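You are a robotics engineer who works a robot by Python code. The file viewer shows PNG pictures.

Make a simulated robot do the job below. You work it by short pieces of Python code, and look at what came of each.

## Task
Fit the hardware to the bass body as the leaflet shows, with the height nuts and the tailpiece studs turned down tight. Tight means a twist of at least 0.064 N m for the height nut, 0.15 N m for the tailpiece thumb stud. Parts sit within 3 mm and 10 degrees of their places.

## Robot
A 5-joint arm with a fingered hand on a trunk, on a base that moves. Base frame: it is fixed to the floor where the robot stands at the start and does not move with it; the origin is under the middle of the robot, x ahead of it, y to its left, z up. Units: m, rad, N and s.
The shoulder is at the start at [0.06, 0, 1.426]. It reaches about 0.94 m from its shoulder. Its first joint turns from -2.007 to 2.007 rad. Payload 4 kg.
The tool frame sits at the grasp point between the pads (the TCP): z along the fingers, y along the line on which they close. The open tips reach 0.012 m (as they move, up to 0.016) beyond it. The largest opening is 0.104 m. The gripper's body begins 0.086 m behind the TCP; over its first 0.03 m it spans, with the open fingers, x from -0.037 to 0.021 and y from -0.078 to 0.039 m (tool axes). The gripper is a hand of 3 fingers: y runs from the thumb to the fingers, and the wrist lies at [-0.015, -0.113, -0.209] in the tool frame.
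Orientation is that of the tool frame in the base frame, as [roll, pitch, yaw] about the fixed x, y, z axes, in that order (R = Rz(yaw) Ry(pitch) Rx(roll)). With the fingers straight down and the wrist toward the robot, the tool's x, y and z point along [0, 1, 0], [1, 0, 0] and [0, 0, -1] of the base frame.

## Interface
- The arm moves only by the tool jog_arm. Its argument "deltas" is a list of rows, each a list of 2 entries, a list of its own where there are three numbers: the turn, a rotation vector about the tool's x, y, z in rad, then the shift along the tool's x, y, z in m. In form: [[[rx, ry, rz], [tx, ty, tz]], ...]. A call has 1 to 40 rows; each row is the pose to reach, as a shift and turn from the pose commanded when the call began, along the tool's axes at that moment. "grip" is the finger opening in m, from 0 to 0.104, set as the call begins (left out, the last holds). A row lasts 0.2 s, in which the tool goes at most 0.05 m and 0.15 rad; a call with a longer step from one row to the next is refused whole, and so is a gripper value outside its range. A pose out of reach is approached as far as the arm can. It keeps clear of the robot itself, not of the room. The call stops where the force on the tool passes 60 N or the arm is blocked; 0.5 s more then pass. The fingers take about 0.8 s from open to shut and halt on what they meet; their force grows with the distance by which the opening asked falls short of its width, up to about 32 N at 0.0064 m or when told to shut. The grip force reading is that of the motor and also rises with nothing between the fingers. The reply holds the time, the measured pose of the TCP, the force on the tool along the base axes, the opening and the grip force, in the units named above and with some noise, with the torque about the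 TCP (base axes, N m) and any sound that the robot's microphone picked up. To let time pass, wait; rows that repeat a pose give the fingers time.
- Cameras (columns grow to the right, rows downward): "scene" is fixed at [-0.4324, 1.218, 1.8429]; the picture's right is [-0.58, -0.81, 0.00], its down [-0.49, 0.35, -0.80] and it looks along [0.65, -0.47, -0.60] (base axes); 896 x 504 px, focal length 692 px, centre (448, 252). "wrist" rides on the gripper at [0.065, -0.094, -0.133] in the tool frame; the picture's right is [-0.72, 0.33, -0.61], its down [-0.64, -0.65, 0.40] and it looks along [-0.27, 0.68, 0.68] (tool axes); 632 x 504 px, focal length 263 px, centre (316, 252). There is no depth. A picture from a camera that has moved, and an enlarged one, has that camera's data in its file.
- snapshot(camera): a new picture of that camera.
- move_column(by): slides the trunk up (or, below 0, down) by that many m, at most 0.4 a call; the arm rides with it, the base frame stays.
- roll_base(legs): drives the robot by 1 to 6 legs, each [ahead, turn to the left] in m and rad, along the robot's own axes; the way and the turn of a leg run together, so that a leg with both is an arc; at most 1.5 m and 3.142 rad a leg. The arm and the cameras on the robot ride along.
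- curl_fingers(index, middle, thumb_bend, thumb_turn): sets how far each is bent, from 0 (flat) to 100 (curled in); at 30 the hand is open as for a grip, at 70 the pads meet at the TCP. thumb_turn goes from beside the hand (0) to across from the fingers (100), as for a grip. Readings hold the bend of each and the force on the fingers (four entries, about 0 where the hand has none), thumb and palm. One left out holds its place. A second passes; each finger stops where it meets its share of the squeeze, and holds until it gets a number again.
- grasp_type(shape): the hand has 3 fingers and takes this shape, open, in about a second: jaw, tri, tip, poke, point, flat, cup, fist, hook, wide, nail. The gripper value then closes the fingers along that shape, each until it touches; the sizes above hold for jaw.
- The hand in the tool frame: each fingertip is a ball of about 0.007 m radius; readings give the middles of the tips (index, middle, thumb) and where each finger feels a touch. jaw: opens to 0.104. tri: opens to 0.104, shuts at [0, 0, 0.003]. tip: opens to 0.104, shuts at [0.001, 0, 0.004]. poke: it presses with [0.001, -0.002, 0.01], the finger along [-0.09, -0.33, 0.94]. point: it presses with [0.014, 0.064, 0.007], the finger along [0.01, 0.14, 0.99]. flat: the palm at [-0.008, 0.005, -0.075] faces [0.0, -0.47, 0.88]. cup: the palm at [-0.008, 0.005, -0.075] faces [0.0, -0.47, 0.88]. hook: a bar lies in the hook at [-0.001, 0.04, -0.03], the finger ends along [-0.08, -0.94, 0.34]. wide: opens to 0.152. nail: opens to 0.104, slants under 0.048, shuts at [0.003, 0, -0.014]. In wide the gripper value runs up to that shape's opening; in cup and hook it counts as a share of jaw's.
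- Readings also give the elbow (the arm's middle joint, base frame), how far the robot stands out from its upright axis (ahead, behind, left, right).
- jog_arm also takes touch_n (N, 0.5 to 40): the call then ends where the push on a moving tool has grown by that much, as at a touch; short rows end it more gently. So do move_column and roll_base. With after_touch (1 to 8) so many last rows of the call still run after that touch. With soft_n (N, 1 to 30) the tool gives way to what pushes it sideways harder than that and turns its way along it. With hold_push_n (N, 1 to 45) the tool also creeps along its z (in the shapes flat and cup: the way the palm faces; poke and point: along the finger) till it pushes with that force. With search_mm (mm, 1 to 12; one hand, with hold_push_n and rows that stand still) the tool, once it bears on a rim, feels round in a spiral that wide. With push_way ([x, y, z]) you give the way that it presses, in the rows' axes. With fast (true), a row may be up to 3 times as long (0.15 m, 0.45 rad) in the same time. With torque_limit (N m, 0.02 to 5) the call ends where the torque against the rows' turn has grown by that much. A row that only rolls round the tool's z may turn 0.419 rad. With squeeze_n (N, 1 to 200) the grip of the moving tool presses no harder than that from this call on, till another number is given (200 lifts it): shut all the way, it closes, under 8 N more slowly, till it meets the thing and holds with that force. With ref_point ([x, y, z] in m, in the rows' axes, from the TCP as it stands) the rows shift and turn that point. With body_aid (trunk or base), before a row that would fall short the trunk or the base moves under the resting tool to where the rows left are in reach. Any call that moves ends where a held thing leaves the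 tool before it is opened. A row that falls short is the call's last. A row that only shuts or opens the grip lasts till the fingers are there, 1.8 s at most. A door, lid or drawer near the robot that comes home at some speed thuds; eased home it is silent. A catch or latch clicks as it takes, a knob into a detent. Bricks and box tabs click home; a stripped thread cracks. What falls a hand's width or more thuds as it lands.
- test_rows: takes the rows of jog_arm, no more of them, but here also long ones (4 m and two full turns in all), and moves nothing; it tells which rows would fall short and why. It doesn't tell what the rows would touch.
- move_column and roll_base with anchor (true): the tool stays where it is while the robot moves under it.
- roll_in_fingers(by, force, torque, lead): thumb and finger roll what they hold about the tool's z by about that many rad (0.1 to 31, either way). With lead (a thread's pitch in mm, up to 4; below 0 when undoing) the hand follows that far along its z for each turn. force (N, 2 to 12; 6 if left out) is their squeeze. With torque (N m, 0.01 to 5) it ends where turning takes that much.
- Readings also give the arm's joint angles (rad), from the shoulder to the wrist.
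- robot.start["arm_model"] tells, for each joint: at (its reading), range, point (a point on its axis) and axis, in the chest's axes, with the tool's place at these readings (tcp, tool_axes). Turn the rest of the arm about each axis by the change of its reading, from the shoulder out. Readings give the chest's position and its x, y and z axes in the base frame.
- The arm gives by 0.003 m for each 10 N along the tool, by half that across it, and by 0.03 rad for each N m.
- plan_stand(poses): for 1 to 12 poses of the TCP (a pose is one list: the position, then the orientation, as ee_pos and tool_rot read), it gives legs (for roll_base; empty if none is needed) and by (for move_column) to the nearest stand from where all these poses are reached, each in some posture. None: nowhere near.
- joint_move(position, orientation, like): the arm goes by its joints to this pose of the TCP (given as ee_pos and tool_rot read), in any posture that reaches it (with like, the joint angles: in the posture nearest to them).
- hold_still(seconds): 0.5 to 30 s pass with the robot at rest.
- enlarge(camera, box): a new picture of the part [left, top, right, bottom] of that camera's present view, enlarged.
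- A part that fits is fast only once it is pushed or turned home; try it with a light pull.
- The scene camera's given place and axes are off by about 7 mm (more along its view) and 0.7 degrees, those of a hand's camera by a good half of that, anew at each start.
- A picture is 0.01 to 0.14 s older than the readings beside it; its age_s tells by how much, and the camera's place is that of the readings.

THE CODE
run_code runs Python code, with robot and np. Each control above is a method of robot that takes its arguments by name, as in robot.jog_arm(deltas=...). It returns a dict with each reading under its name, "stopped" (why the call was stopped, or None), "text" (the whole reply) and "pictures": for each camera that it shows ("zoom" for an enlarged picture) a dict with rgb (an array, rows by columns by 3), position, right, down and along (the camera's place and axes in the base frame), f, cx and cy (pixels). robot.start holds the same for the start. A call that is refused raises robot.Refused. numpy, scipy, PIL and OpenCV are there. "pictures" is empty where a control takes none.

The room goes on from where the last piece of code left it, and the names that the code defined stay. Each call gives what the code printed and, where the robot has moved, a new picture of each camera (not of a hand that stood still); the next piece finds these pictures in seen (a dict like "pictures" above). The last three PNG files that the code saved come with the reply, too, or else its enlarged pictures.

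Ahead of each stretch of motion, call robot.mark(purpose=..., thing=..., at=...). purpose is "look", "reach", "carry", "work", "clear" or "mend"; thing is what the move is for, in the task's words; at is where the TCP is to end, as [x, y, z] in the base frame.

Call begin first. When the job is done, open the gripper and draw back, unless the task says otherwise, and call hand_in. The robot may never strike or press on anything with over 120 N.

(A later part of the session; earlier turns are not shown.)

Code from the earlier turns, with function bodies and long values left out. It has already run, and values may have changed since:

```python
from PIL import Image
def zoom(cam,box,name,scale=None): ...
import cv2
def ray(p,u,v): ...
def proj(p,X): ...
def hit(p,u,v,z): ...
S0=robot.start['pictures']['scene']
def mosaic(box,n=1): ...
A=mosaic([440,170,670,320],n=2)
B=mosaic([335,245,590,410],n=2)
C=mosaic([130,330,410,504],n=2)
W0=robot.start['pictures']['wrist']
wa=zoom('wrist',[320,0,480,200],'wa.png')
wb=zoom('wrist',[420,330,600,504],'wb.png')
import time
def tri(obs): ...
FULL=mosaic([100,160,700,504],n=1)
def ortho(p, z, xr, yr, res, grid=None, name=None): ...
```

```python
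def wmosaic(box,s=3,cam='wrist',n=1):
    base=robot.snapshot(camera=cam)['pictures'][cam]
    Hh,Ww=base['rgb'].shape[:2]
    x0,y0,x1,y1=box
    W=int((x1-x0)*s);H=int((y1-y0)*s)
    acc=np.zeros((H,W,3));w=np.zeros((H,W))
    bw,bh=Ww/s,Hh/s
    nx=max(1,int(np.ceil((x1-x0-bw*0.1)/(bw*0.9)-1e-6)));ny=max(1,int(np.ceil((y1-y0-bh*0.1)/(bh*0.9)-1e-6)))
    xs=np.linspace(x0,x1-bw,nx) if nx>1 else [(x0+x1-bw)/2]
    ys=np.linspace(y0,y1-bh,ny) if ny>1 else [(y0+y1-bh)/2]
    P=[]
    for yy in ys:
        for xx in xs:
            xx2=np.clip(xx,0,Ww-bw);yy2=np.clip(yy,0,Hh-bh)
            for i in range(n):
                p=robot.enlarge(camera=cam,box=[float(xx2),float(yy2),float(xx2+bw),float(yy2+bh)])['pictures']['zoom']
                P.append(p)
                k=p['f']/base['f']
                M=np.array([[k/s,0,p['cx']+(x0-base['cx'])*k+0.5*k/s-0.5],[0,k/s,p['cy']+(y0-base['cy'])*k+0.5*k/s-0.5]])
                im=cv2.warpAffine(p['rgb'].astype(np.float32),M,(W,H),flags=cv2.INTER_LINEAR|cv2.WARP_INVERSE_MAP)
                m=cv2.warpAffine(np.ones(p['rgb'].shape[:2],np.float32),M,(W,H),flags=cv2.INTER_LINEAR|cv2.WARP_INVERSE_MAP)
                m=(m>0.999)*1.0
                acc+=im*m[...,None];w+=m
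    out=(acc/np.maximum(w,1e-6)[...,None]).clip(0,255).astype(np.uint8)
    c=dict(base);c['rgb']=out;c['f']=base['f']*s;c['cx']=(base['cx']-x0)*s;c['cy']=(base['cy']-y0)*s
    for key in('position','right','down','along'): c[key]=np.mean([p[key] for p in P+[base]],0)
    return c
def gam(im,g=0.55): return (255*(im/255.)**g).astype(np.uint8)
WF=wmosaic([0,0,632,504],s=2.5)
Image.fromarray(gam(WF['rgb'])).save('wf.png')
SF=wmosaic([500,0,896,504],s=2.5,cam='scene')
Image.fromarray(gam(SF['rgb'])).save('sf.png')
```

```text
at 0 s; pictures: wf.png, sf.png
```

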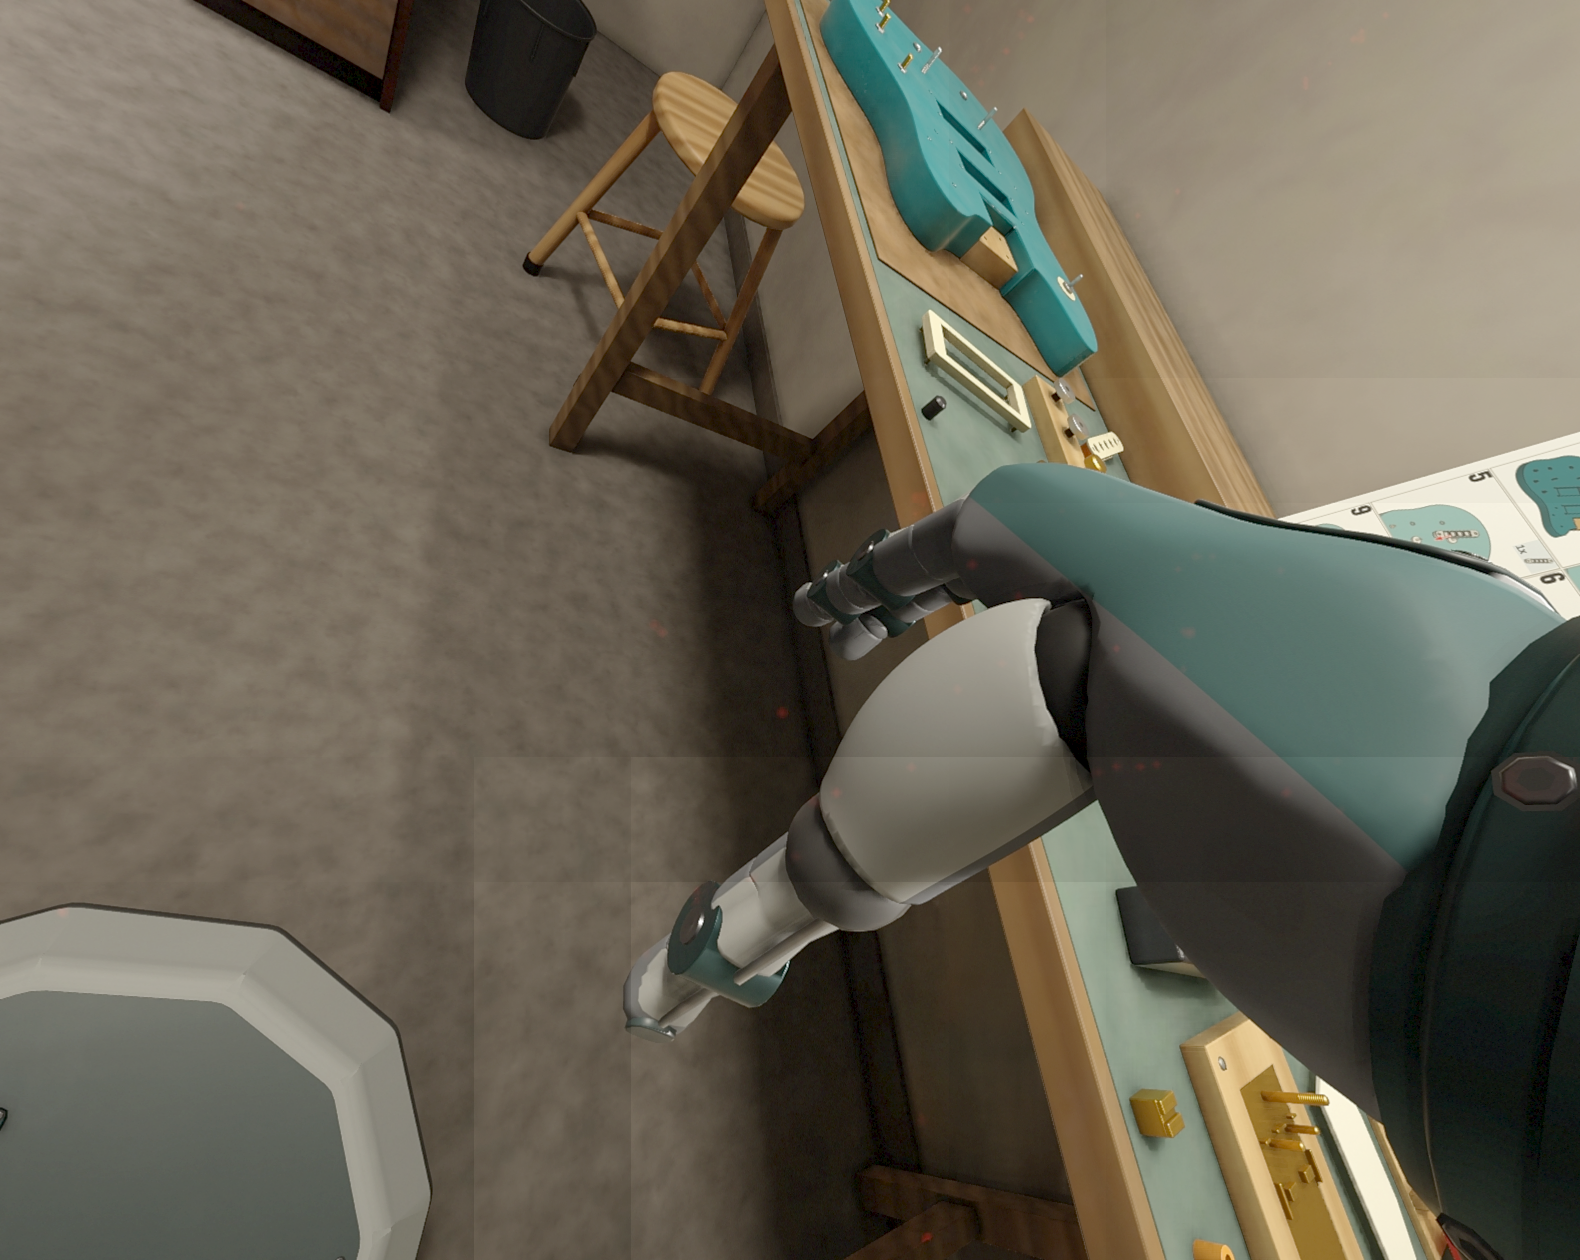

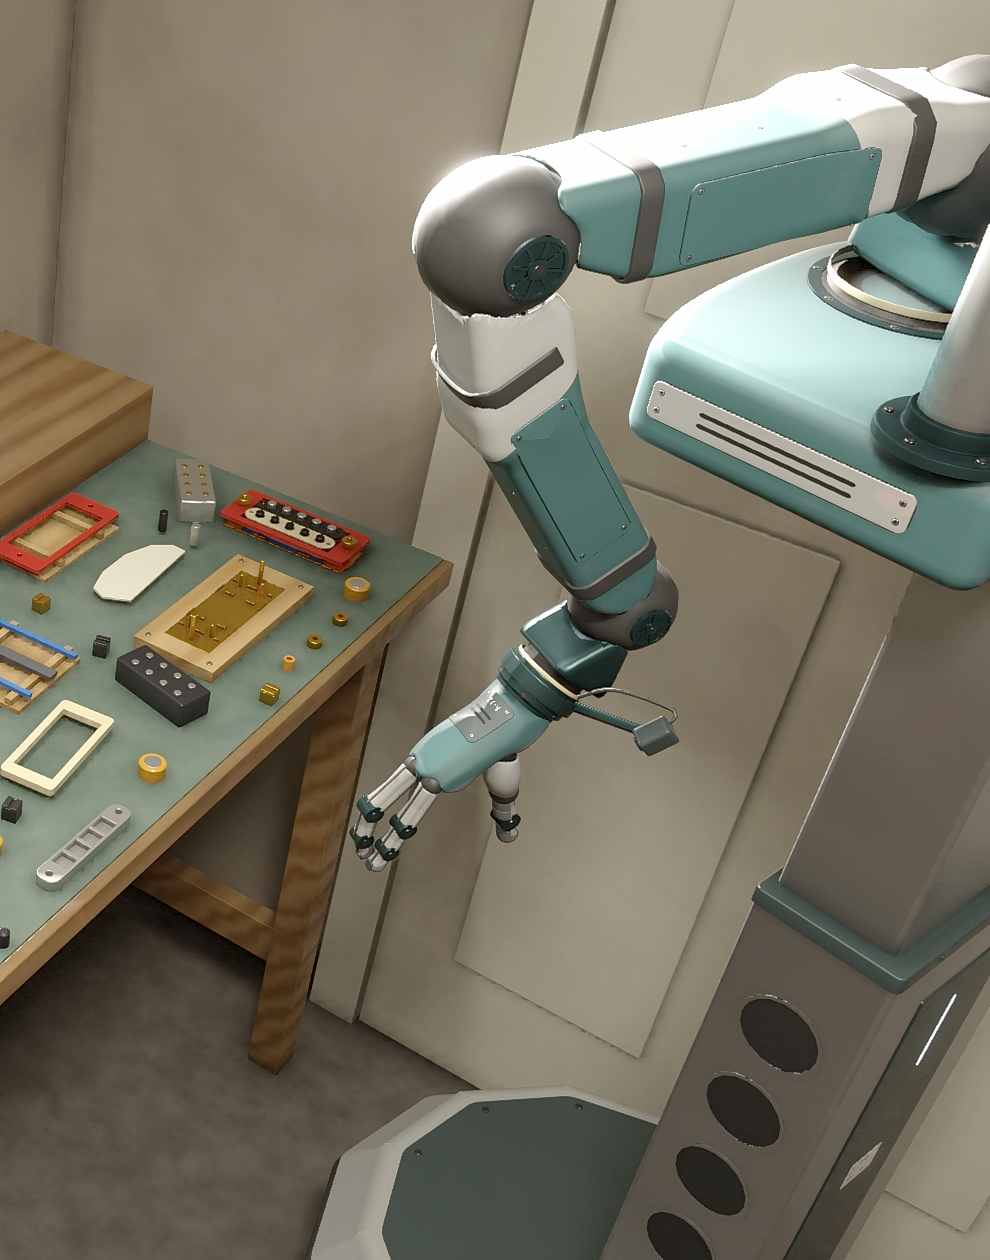

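```python
be=np.radians(13);Nv=np.array([np.cos(be),np.sin(be)]);Lv=np.array([-np.sin(be),np.cos(be)])
def nl(X): return np.array([X[0]*Nv[0]+X[1]*Nv[1],X[0]*Lv[0]+X[1]*Lv[1]])
for n,p,u,v,z in [('legL',WF,550,443,0),('legL2',WF,574,451,0),('legLback',WF,760,512,0),('stool',WF,530,274,0),('stool3',WF,705,398,0),('bin',WF,530,137,0),('cab',WF,388,110,0),('cab2',WF,205,0,0),
   ('legR',SF,277,1075,0),('legR2',SF,249,1058,0),('legR3',SF,295,1052,0),('door',SF,353,1022,0),('door2',SF,475,1085,0),('wall',SF,140,895,0),('corner',SF,452,563,0.82),('edge',SF,0,968,0.82),('edge2',C,1440,1040,0.82)]:
    X=hit(p,u,v,z);print(n,X,nl(X))
for z in (0.1,0.15,0.2,0.25,0.3):
    print(z,[hit(WF,u,v,z)[:2] for u,v in [(72,903),(277,926),(398,1028),(431,1192)]],[hit(SF,u,v,z)[:2] for u,v in [(340,1158),(421,1096),(467,1089),(568,1087)]])
for z in (0.7,0.8,0.9):
    print('col',z,[hit(SF,u,v,z)[:2] for u,v in [(755,888),(783,869),(900,978)]])
for z in (1.2,1.25,1.3):
    print('chest',z,[hit(SF,u,v,z)[:2] for u,v in [(632,430),(965,590)]])
print(hit(SF,905,290,1.33))
```

```text
legL [0.1772 1.1823 0.    ] [0.4386 1.1121]
legL2 [0.224  1.1932 0.    ] [0.4867 1.1122]
legLback [0.6724 1.3006 0.    ] [0.9478 1.116 ]
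stool [0.0235 1.6136 0.    ] [0.3859 1.5669]
stool3 [0.4799 1.5693 0.    ] [0.8206 1.4211]
bin [-0.1042  2.0969  0.    ] [0.3701 2.0666]
cab [-0.3383  1.8323  0.    ] [0.0826 1.8615]
cab2 [-0.6337  1.7886  0.    ] [-0.2151  1.8853]
legR [ 0.4575 -0.0796 -0.    ] [ 0.4279 -0.1804]
legR2 [ 0.4991 -0.0699  0.    ] [ 0.4706 -0.1803]
legR3 [ 0.4704 -0.1273  0.    ] [ 0.4297 -0.2298]
door [ 0.4604 -0.2298  0.    ] [ 0.3969 -0.3275]
door2 [ 0.2946 -0.2793  0.    ] [ 0.2243 -0.3384]
wall [ 0.8069 -0.1573  0.    ] [ 0.7509 -0.3348]
corner [ 0.4209 -0.1355  0.82  ] [ 0.3797 -0.2267]
edge [0.2606 0.5976 0.82  ] [0.3883 0.5237]
edge2 [0.1875 0.9339 0.82  ] [0.3928 0.8678]
0.1 [array([-0.0857,  0.2841]), array([0.0738, 0.2853]), array([0.2178, 0.2024]), array([0.2963, 0.0633])] [array([0.2789, 0.02  ]), array([ 0.2831, -0.1302]), array([ 0.257, -0.185]), array([ 0.1861, -0.2895])]
0.15 [array([-0.0784,  0.2793]), array([0.0725, 0.2804]), array([0.2086, 0.2021]), array([0.2827, 0.0706])] [array([0.2585, 0.0544]), array([ 0.2625, -0.0915]), array([ 0.2372, -0.1448]), array([ 0.1683, -0.2463])]
0.2 [array([-0.071 ,  0.2745]), array([0.0711, 0.2756]), array([0.1993, 0.2018]), array([0.2692, 0.0779])] [array([0.2381, 0.0888]), array([ 0.242 , -0.0529]), array([ 0.2174, -0.1045]), array([ 0.1506, -0.203 ])]
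0.25 [array([-0.0636,  0.2697]), array([0.0697, 0.2707]), array([0.1901, 0.2015]), array([0.2557, 0.0852])] [array([0.2177, 0.1231]), array([ 0.2215, -0.0142]), array([ 0.1976, -0.0643]), array([ 0.1328, -0.1598])]
0.3 [array([-0.0563,  0.2649]), array([0.0684, 0.2659]), array([0.1808, 0.2012]), array([0.2421, 0.0925])] [array([0.1973, 0.1575]), array([0.201 , 0.0245]), array([ 0.1779, -0.024 ]), array([ 0.1151, -0.1165])]
col 0.7 [array([ 0.0143, -0.1005]), array([ 0.0133, -0.1442]), array([-0.1214, -0.1035])]
col 0.8 [array([-0.0248,  0.0149]), array([-0.0257, -0.025 ]), array([-0.1486,  0.0121])]
col 0.9 [array([-0.0638,  0.1302]), array([-0.0647,  0.0942]), array([-0.1758,  0.1277])]
chest 1.2 [array([0.1398, 0.123 ]), array([-0.1067,  0.1249])]
chest 1.25 [array([0.0953, 0.2081]), array([-0.132 ,  0.2099])]
chest 1.3 [array([0.0508, 0.2933]), array([-0.1573,  0.2949])]
[0.0303 0.0351 1.33  ]
at 0 s; pictures: none, as the robot has not moved
```

```python
from scipy.spatial.transform import Rotation as Rot
from scipy.optimize import least_squares
import pickle
D=np.radians
R0=np.array([[0,1,0],[1,0,0],[0,0,-1.]])
am=robot.start['arm_model']
_Rt=np.array(am['tool_axes']).T
AT=_Rt.T@np.array(am['axis'][6]);AT/=np.linalg.norm(AT)
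WT=_Rt.T@(np.array(am['point'][5])-np.array(am['tcp']))
print(AT,WT)
def Rz(a): return Rot.from_rotvec([0,0,a]).as_matrix()
def Ry(a): return Rot.from_rotvec([0,a,0]).as_matrix()
def Rx(a): return Rot.from_rotvec([a,0,0]).as_matrix()
def rv(v): return Rot.from_rotvec(v).as_matrix()
def logR(Rm): return Rot.from_matrix(Rm).as_rotvec()
def wrap(a): return (a+np.pi)%(2*np.pi)-np.pi
ST={'r':robot.start}
LOG=[]
def upd(r):
    if 'ee_pos' in r: ST['r']=r; LOG.append({k:v for k,v in r.items() if k!='pictures'})
    return r
def pose(r=None):
    r=r or ST['r'];return np.array(r['ee_pos']),Rot.from_euler('xyz',r['tool_rot']).as_matrix()
def shoulder(r=None):
    r=r or ST['r'];return np.array(r['chest position'])+0.06*np.array(r['chest axes'][0])
def Rtool(al,th,ph): return Rz(al)@Ry(th)@R0@rv(AT*ph)
def alpha_for(p,th,ph,S):
    off=Ry(th)@R0@rv(AT*ph)@WT   # wrist offset in arm-plane frame
    d=np.asarray(p)[:2]-S[:2]
    return np.arctan2(d[1],d[0])+np.arcsin(off[1]/np.linalg.norm(d))
def fit_q(p,Rd,S=None,w=(1,1,1),x0=None):
    S=shoulder() if S is None else S
    if x0 is None:
        a=Rd@AT;d=np.asarray(p)[:2]-S[:2]
        x0=[0,0] if a[:2]@d>0 else [D(74),-3.0]
    f=lambda x: np.array(w)*logR(Rtool(alpha_for(p,x[0],x[1],S),x[0],x[1])@Rd.T)
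    s=least_squares(f,x0)
    return s.x,s.fun/np.array(w)
p,Rm=pose();print(fit_q(p,Rm))
r=robot.snapshot(camera='wrist');print(r.keys());print(r['text'])
t=time.time();V0=wmosaic([300,0,632,504],s=6);print(time.time()-t)
t=time.time();SC0=wmosaic([100,150,800,504],s=6,cam='scene',n=2);print(time.time()-t)
SCall=wmosaic([0,0,896,504],s=3,cam='scene')
Image.fromarray(V0['rgb'][:1300,:900]).save('v0.png')
```

```text
[-0.      0.6018  0.7987] [-0.015  -0.1135 -0.2092]
(array([0.0006, 0.0102]), array([0.0004, 0.001 , 0.0007]))
dict_keys(['stopped', 'text', 'taken', 'pictures'])
taken
33.467801094055176
78.54843306541443
at 0 s; pictures: v0.png
```

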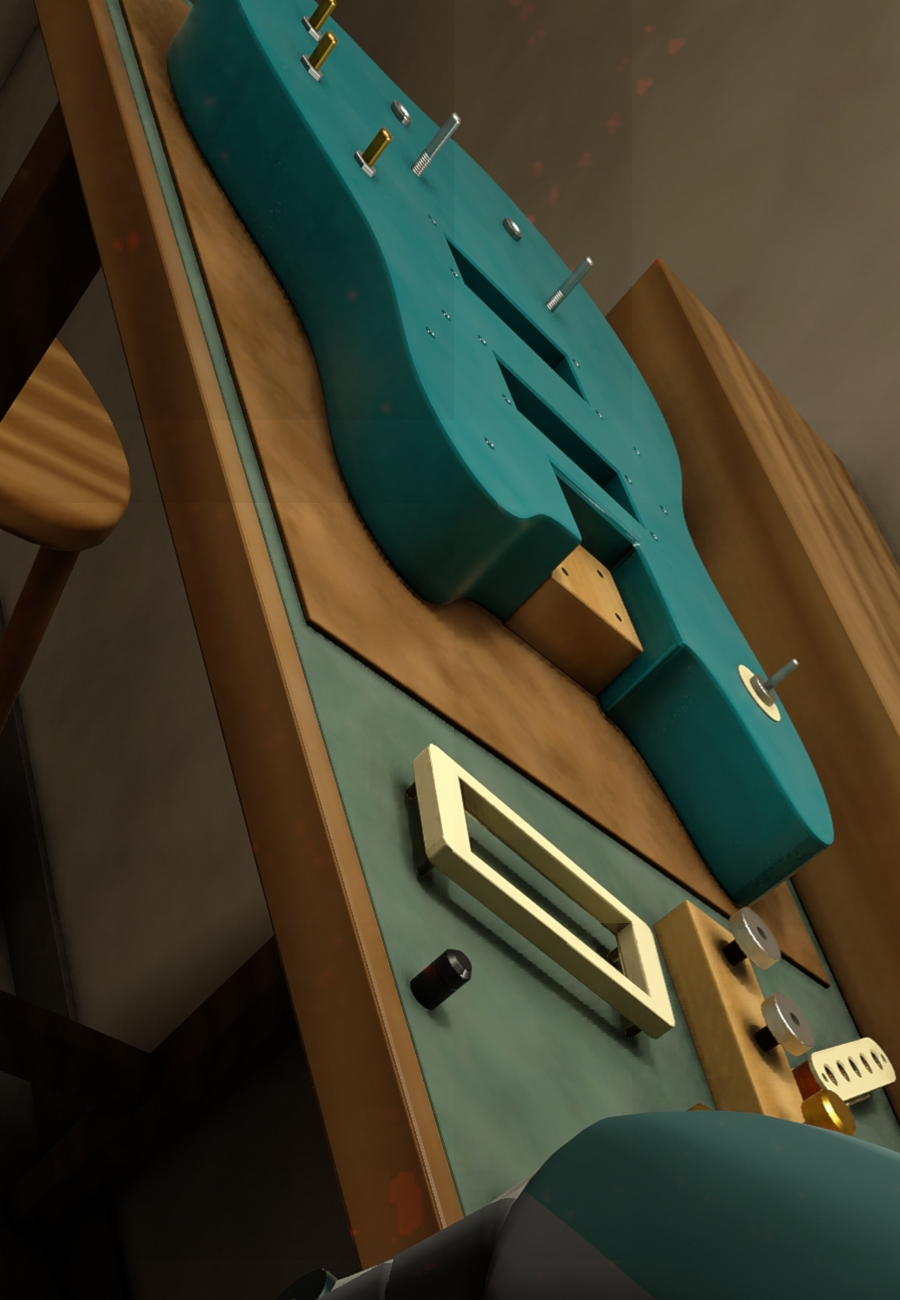

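```python
def show(n,P):
    P=np.array(P);c=P.mean(0)
    s=''
    if len(P)>1:
        u=np.linalg.svd(P[:,:2]-c[:2])[2][0];az=np.degrees(np.arctan2(u[1],u[0]));az=(az+90)%180-90
        s='az %.1f  ext %.4f'%(az,np.ptp((P[:,:2]-c[:2])@u))
    print(n,c,nl(c),s)
H_=lambda p,L,z:[hit(p,u,v,z) for u,v in L]
show('blackPU',H_(A,[(719,552),(685,568),(752,576),(718,592),(786,601),(752,617),(820,625),(785,642)],0.85))
show('chromePU',H_(A,[(803,98),(842,99),(806,119),(846,120),(809,141),(850,142),(813,163),(853,164)],0.85))
show('ring1',H_(B,[(523,699),(650,631),(861,838),(732,912)],0.832))
show('ring2',H_(B,[(988,373),(1145,206),(1268,257),(1112,429)],0.832))
show('bridge',H_(B,[(1107,626),(1275,477)],0.833))
show('tail',H_(B,[(722,562),(885,445)],0.834))
show('cavB',H_(C,[(649,694),(765,613),(962,783),(846,876)],0.865))
show('cavN',H_(C,[(897,514),(1002,434),(1202,596),(1096,681)],0.865))
show('holesB',H_(C,[(634,680),(749,596),(976,797),(860,889)],0.865))
show('holesN',H_(C,[(881,500),(987,424),(1215,608),(1109,692)],0.865))
show('posts',H_(C,[(512,778),(724,984)],0.865))
for L_ in ([(649,694),(765,613),(962,783),(846,876)],[(634,680),(749,596),(976,797),(860,889)]):
    P=np.array(H_(C,L_,0.865));print(np.linalg.norm(P-np.roll(P,1,0),axis=1))
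P=np.array(H_(B,[(523,699),(650,631),(861,838),(732,912)],0.832));print(np.linalg.norm(P-np.roll(P,1,0),axis=1))
P=np.array(H_(A,[(637,560),(708,524),(868,638),(795,675)],0.85));print(np.linalg.norm(P-np.roll(P,1,0),axis=1))
print(robot.plan_stand(poses=[[0.42,0.26,0.84,np.pi,0,np.pi/2]])['text'])
```

```text
blackPU [0.4332 0.2655 0.85  ] [0.4818 0.1613] az 0.0  ext 0.0563
chromePU [0.6623 0.0032 0.85  ] [ 0.646  -0.1459] az -39.5  ext 0.0558
ring1 [0.3393 0.6617 0.832 ] [0.4795 0.5685] az 0.7  ext 0.1165
ring2 [0.4294 0.3946 0.832 ] [0.5072 0.2879] az -70.0  ext 0.1184
bridge [0.3195 0.4599 0.833 ] [0.4148 0.3762] az -77.1  ext 0.0994
tail [0.4165 0.5561 0.834 ] [0.5309 0.4481] az -80.1  ext 0.0841
cavB [0.3476 1.0442 0.865 ] [0.5736 0.9392] az 13.5  ext 0.0916
cavN [0.3673 0.9588 0.865 ] [0.5736 0.8516] az 12.8  ext 0.0930
holesB [0.3484 1.0443 0.865 ] [0.5744 0.9392] az 13.0  ext 0.1053
holesN [0.3679 0.9591 0.865 ] [0.5742 0.8517] az 13.0  ext 0.1055
posts [0.3346 1.105  0.865 ] [0.5746 1.0014] az 13.0  ext 0.0992
[0.0916 0.0393 0.0901 0.0401]
[0.1052 0.0399 0.1053 0.0398]
[0.1159 0.0531 0.1163 0.0523]
[0.0874 0.0384 0.0884 0.0381]
legs: [[0.0, -1.571], [-0.225, 0.0], [0.0, 1.833]]
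by: 0.0
at 0 s; pictures: scene, wrist
```

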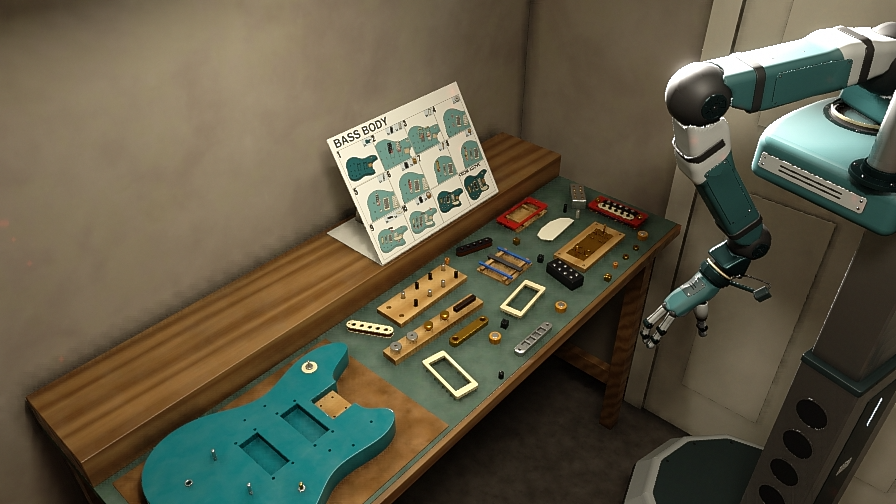

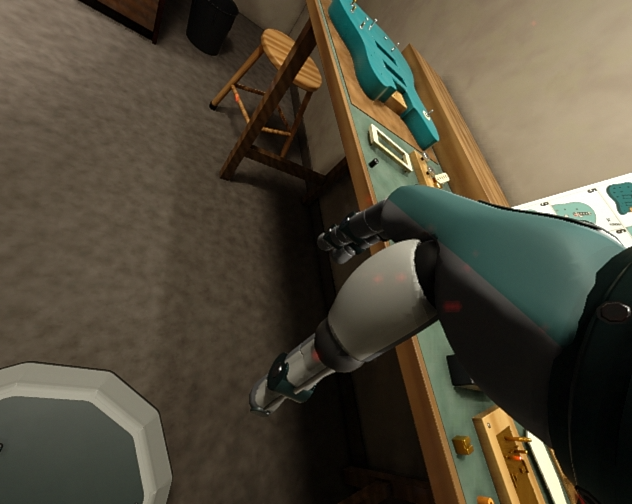

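```python
def brief(r):
    p,Rm=pose(r)
    yaw=np.degrees(np.arctan2(Rm[1,1],Rm[0,1]))
    s='t %.1f p %s yawY %.2f zaxis %s F %s T %s gap %.4f gf %.1f ff %s'%(r['t'],p,yaw,Rm[:,2],r['contact_force'],r['torque'],r['finger_gap'],r['grip_force'],r['finger forces'])
    if r.get('stopped'): s+=' STOPPED: '+str(r['stopped'])
    known=('t:','ee_pos','tool_rot','contact_force','torque:','finger_gap','grip_force','shape','bend','finger forces','fingertips','joint angles','elbow','trunk travel','robot x','stands out','chest ')
    ex=[l for l in r['text'].split('\n') if l.strip() and not l.startswith(known)]
    print(s,'|',' / '.join(ex))
def base_pose(r=None):
    r=r or ST['r'];c=np.array(r['chest position']);ax=r['chest axes'][0]
    return np.array([c[0],c[1],np.arctan2(ax[1],ax[0])])
def run_legs(b,legs):
    x,y,h=b
    for d,a in legs:
        if abs(a)<1e-6: x+=d*np.cos(h);y+=d*np.sin(h)
        else:
            Rr=d/a;x+=Rr*(np.sin(h+a)-np.sin(h));y-=Rr*(np.cos(h+a)-np.cos(h));h+=a
    return np.array([x,y,h])
def S_of(b): return np.array([b[0]+0.06*np.cos(b[2]),b[1]+0.06*np.sin(b[2]),1.426])
def line_err(b,p,Rd):
    # distance of the shoulder from the vertical plane that pose (p,Rd) needs
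    Wp=np.asarray(p)+Rd@WT;a=(Rd@AT)[:2];a=a/np.linalg.norm(a);d=Wp[:2]-S_of(b)[:2]
    return a[0]*d[1]-a[1]*d[0]
def Rdown(yaw,psi=0,pitch=0): return Rz(yaw)@Ry(pitch)@Rx(psi)@R0
def info(b,p):
    S=S_of(b);d=np.asarray(p)[:2]-S[:2]
    print('base nl',nl(b),'head',round(np.degrees(wrap(b[2]-be)),1),'r',round(np.linalg.norm(d),3),'q1',round(np.degrees(wrap(np.arctan2(d[1],d[0])-b[2])),1))
def solve_last(legs,p,Rd,idx=-1,b=None):
    b=base_pose() if b is None else b
    def mk(d):
        L=[list(l) for l in legs];L[idx][0]=float(d);return L
    s=least_squares(lambda x:line_err(run_legs(b,mk(x[0])),p,Rd),[legs[idx][0]])
    L=mk(s.x[0]);print('legs',np.round(L,3).tolist(),'err',s.fun);info(run_legs(b,L),p);return L
def drive(legs,**kw):
    r=upd(robot.roll_base(legs=[[float(a),float(b)] for a,b in legs],**kw));brief(r);b=base_pose();print('  base',b,nl(b),np.degrees(wrap(b[2]-be)));return r
def smooth(P,rad):
    P=[np.asarray(q,float) for q in P];out=[P[0]]
    for i in range(1,len(P)-1):
        a,b,c=P[i-1],P[i],P[i+1];la,lc=np.linalg.norm(a-b),np.linalg.norm(c-b)
        ra=min(rad,la*(0.7 if i==1 else 0.5));rc=min(rad,lc*(0.7 if i==len(P)-2 else 0.5))
        s=b+(a-b)/max(la,1e-9)*ra;e=b+(c-b)/max(lc,1e-9)*rc
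        for t in np.linspace(0,1,15): out.append((1-t)**2*s+2*t*(1-t)*b+t*t*e)
    out.append(P[-1]);out=np.array(out)
    s=np.r_[0,np.cumsum(np.linalg.norm(np.diff(out,axis=0),axis=1))]
    return out,s
def make_rows(vias,Rd=None,q=None,v=0.04,w=0.11,rad=0.05,wt=(1,1,1),turn=(0,1),acc=0.35,start=None,S=None):
    p0,Rc=start or pose();S=shoulder() if S is None else S
    q0,_=fit_q(p0,Rc,S)
    if q is None:
        if Rd is None: q=q0
        else:
            q,e=fit_q(vias[-1],Rd,S,wt)
            if np.abs(e).max()>0.004: print('  orient residual deg',np.degrees(e))
    q=np.array(q)
    C_,s=smooth([p0]+list(vias),rad)
    U=np.linspace(0,1,241)
    Ps=np.stack([np.interp(U*s[-1],s,C_[:,i]) for i in range(3)],1)
    k=np.clip((U-turn[0])/(turn[1]-turn[0]),0,1);k=k*k*(3-2*k)*0.5+k*0.5
    Qs=q0+(q-q0)*k[:,None]
    Rs=[Rtool(alpha_for(P,a,b,S),a,b) for P,(a,b) in zip(Ps,Qs)]
    Rref=Rs[0]
    dt=[max(np.linalg.norm(Ps[i+1]-Ps[i])/v,np.linalg.norm(logR(Rs[i].T@Rs[i+1]))/w,1e-9) for i in range(len(U)-1)]
    T=np.r_[0,np.cumsum(dt)]
    n=1
    while True:
        sp=np.minimum(1,np.minimum(np.arange(1,n+1),np.arange(n,0,-1))*acc)
        if sp.sum()>=T[-1] or n>=60: break
        n+=1
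    tt=np.cumsum(sp)/sp.sum()*T[-1]
    rows=[]
    for t in tt:
        u=np.interp(t,T,U);P=np.array([np.interp(u,U,Ps[:,i]) for i in range(3)]);a,b=[np.interp(u,U,Qs[:,i]) for i in range(2)]
        Rr=Rtool(alpha_for(P,a,b,S),a,b)
        rows.append([logR(Rref.T@Rr).tolist(),(Rref.T@(P-p0)).tolist()])
    return rows
def jog(rows,quiet=False,**kw):
    r=upd(robot.jog_arm(deltas=rows,**kw))
    if not quiet: brief(r)
    return r
def go(vias,Rd=None,q=None,v=0.04,w=0.11,rad=0.05,wt=(1,1,1),turn=(0,1),acc=0.35,hold=0,**kw):
    rows=make_rows(vias,Rd,q,v,w,rad,wt,turn,acc)
    rows+= [rows[-1]]*hold
    r=jog(rows,**kw);print('  rows',len(rows),'err mm',(pose()[0]-np.array(vias[-1]))*1000);return r
def mark(pu,th,at): robot.mark(purpose=pu,thing=th,at=[float(x) for x in at])
pB=np.array([0.4332,0.2655,0.85])
legs=solve_last([[-0.06,D(-77)],[-0.28,0]],pB,Rdown(0))
mark('reach','black pickup',pB)
r=drive(legs)
print(r['text'])
```

```text
legs [[-0.06, -1.344], [-0.282, 0.0]] err [0.]
base nl [-0.0345  0.325 ] head -90.0 r 0.527 q1 78.6
t 5.4 p [0.1833 0.221  0.8814] yawY -8.81 zaxis [ 0.0002  0.005  -1.    ] F [0.9, -0.5, 1.4] T [0.04, -0.05, -0.03] gap 0.1036 gf 0.1 ff [0.0, 0.0, 0.0, 0.0, 0.0, 0.0] | 
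  base [-0.1024  0.3052 -1.3564] [-0.0311  0.3204] -90.71356140768545
t: 5.4
ee_pos: [0.1833, 0.221, 0.8814]
tool_rot: [-3.141, -0.005, 1.417]
contact_force: [0.9, -0.5, 1.4]
torque: [0.04, -0.05, -0.03]
finger_gap: 0.1036
grip_force: 0.1
shape: jaw
bend: [30.0, 30.0, 30.0, 97.0]
finger forces: [0.0, 0.0, 0.0, 0.0, 0.0, 0.0]
fingertips: [[0.0059, 0.058, 0.0025], [-0.0114, 0.0585, 0.0042], [0.0003, -0.0597, 0.002]]
joint angles: [-1.21, 1.539, 0.0, 2.234, 0.0, -1.278, 0.009]
elbow: [0.2464, 0.1981, 1.4011]
trunk travel left (down, up): [-0.939, 0.051]
robot x, y, heading: [-0.102, 0.3035, -1.356]
stands out: [0.286, 0.286, 0.4, 0.326]
chest position: [-0.1024, 0.3052, 1.4251]
chest axes: [[0.2128, -0.9771, -0.0012], [0.9771, 0.2128, -0.0002], [0.0004, -0.0011, 1.0]]
at 5 s; pictures: scene, wrist
```

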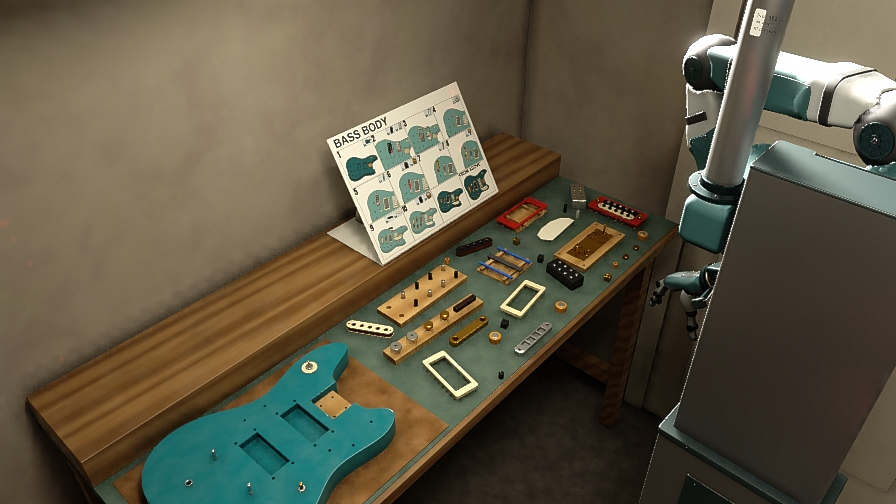

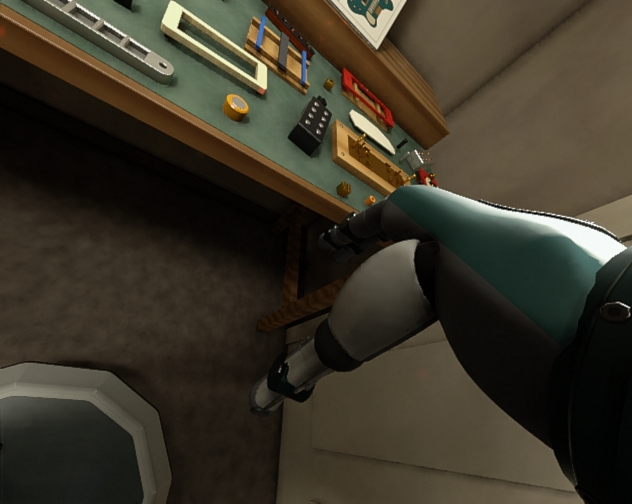

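```python
V1=wmosaic([0,0,450,235],s=5)
Image.fromarray(V1['rgb']).save('v1.png')
S1=wmosaic([600,0,896,504],s=2.5,cam='scene')
Image.fromarray(gam(S1['rgb'])).save('s1.png')
b1=base_pose()
```

```text
at 5 s; pictures: s1.png
```

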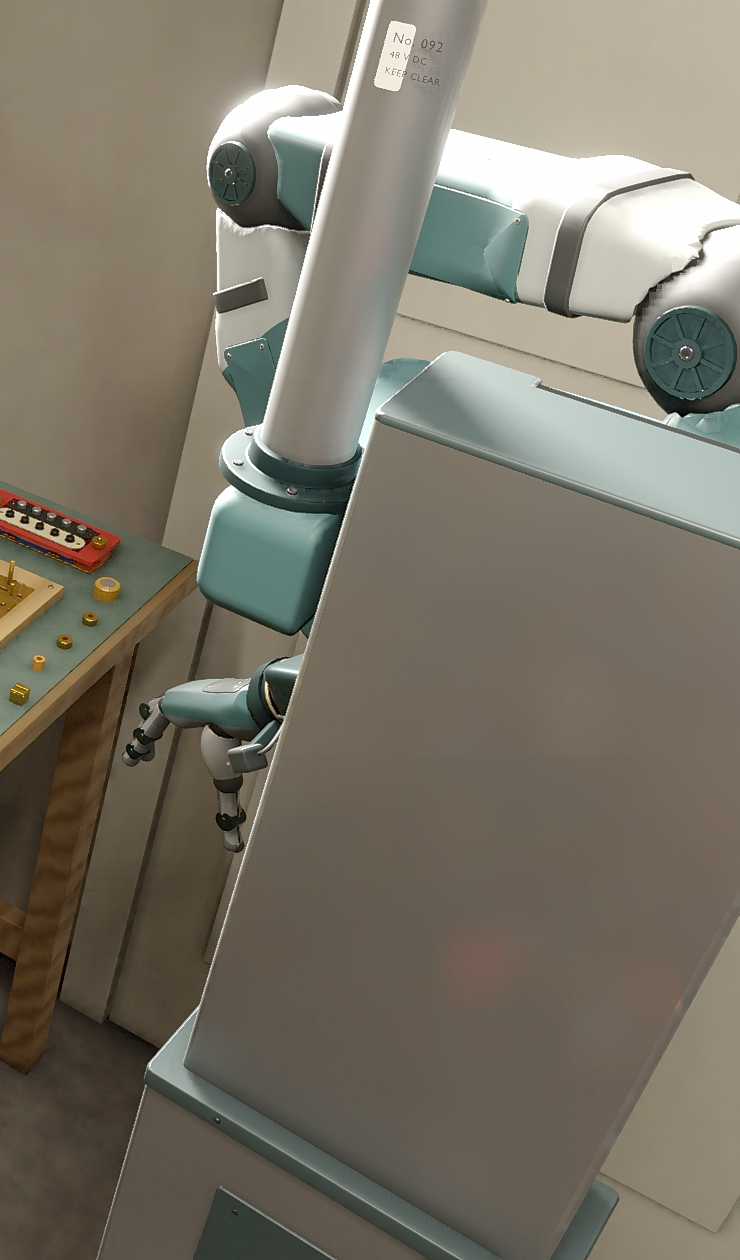

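```python
def in_robot(p,b):
    q=dict(p);Rm=Rz(-b[2])
    q['position']=Rm@(np.array(p['position'])-[b[0],b[1],0])
    for k in('right','down','along'): q[k]=Rm@np.array(p[k])
    return q
a0=in_robot(SF,[0,0,0]);a1=in_robot(S1,b1)
print('sleeve rear-left',tri([(a0,900,978),(a1,147,1070)]))
print('mast base',tri([(a0,955,428),(a1,305,450)]))
X,_=tri([(a0,900,978),(a1,147,1070)])
print([hit(a0,u,v,X[2]) for u,v in [(755,888),(783,869)]],hit(a1,617,1187,X[2]))
for z in (1.3,1.35,1.4): print(z,hit(a1,378,417,z),hit(a1,443,351,z))
```

```text
sleeve rear-left (array([-0.168 ,  0.1188,  0.8993]), [np.float64(0.008322029175320322), np.float64(0.008322029175320001)])
mast base (array([-0.0695,  0.1571,  1.3231]), [np.float64(0.009421010947965448), np.float64(0.009421010947964938)])
[array([-0.0636,  0.1294,  0.8993]), array([-0.0644,  0.0934,  0.8993])] [-0.0409 -0.1496  0.8993]
1.3 [0.0583 0.1556 1.3   ] [0.173  0.1596 1.3   ]
1.35 [-0.0357  0.1295  1.35  ] [0.0685 0.1331 1.35  ]
1.4 [-0.1297  0.1033  1.4   ] [-0.036   0.1066  1.4   ]
at 5 s; pictures: none, as the robot has not moved
```

```python
p0,_=pose()
tgt=[0.428,0.265,0.915]
mark('reach','black pickup',pB)
r=go([[0.30,0.243,0.935],tgt],Rd=Rdown(0),wt=(1,1,5),rad=0.1)
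```

```text
orient residual deg [0.2563 0.0019 0.0071]
t 7.5 p [0.4269 0.2671 0.9132] yawY 0.07 zaxis [-0.0076  0.006  -1.    ] F [0.4, -0.3, 0.1] T [0.04, -0.01, 0.01] gap 0.1036 gf 0.0 ff [0.0, 0.0, 0.0, 0.0, 0.0, 0.0] | joints allow a turn about the tool's z of: [0.0, 0.0]
  rows 9 err mm [-1.1  2.1 -1.8]
at 8 s; pictures: scene, wrist
```

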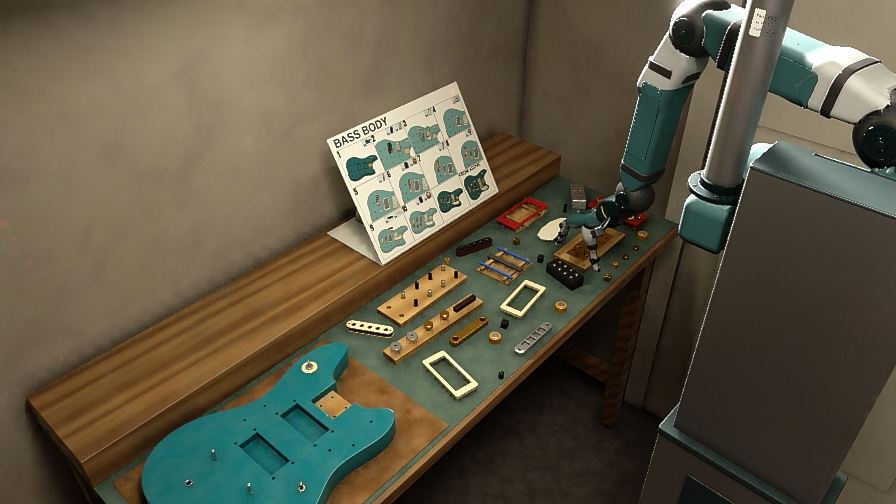

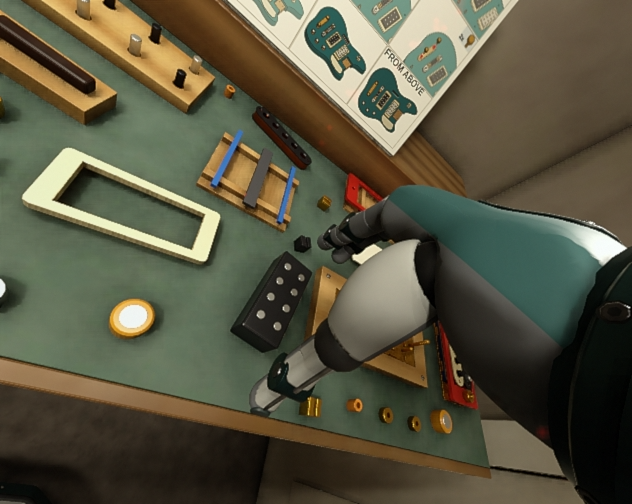

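```python
V2=wmosaic([0,0,490,460],s=5)
R2=ST['r']
S2=wmosaic([500,180,649,284],s=6,cam='scene',n=2)
def crop(p,box,k=1,name=None,g=None):
    x0,y0,x1,y1=[int(round(b)) for b in box]
    x0=max(x0,0);y0=max(y0,0)
    im=p['rgb'][y0:y1,x0:x1]
    if k!=1: im=cv2.resize(im,None,fx=k,fy=k,interpolation=cv2.INTER_CUBIC)
    if g: im=gam(im,g)
    q=dict(p);q['rgb']=im;q['f']=p['f']*k;q['cx']=(p['cx']-x0)*k;q['cy']=(p['cy']-y0)*k
    if name: Image.fromarray(im).save(name)
    return q
V2a=crop(V2,[0,0,1700,1150],1,'v2a.png')
V2b=crop(V2,[500,1100,2400,2300],1,'v2b.png')
V1a=crop(V1,[400,0,2250,1150],1,'v1a.png')
```

```text
at 8 s; pictures: v2a.png, v2b.png, v1a.png
```

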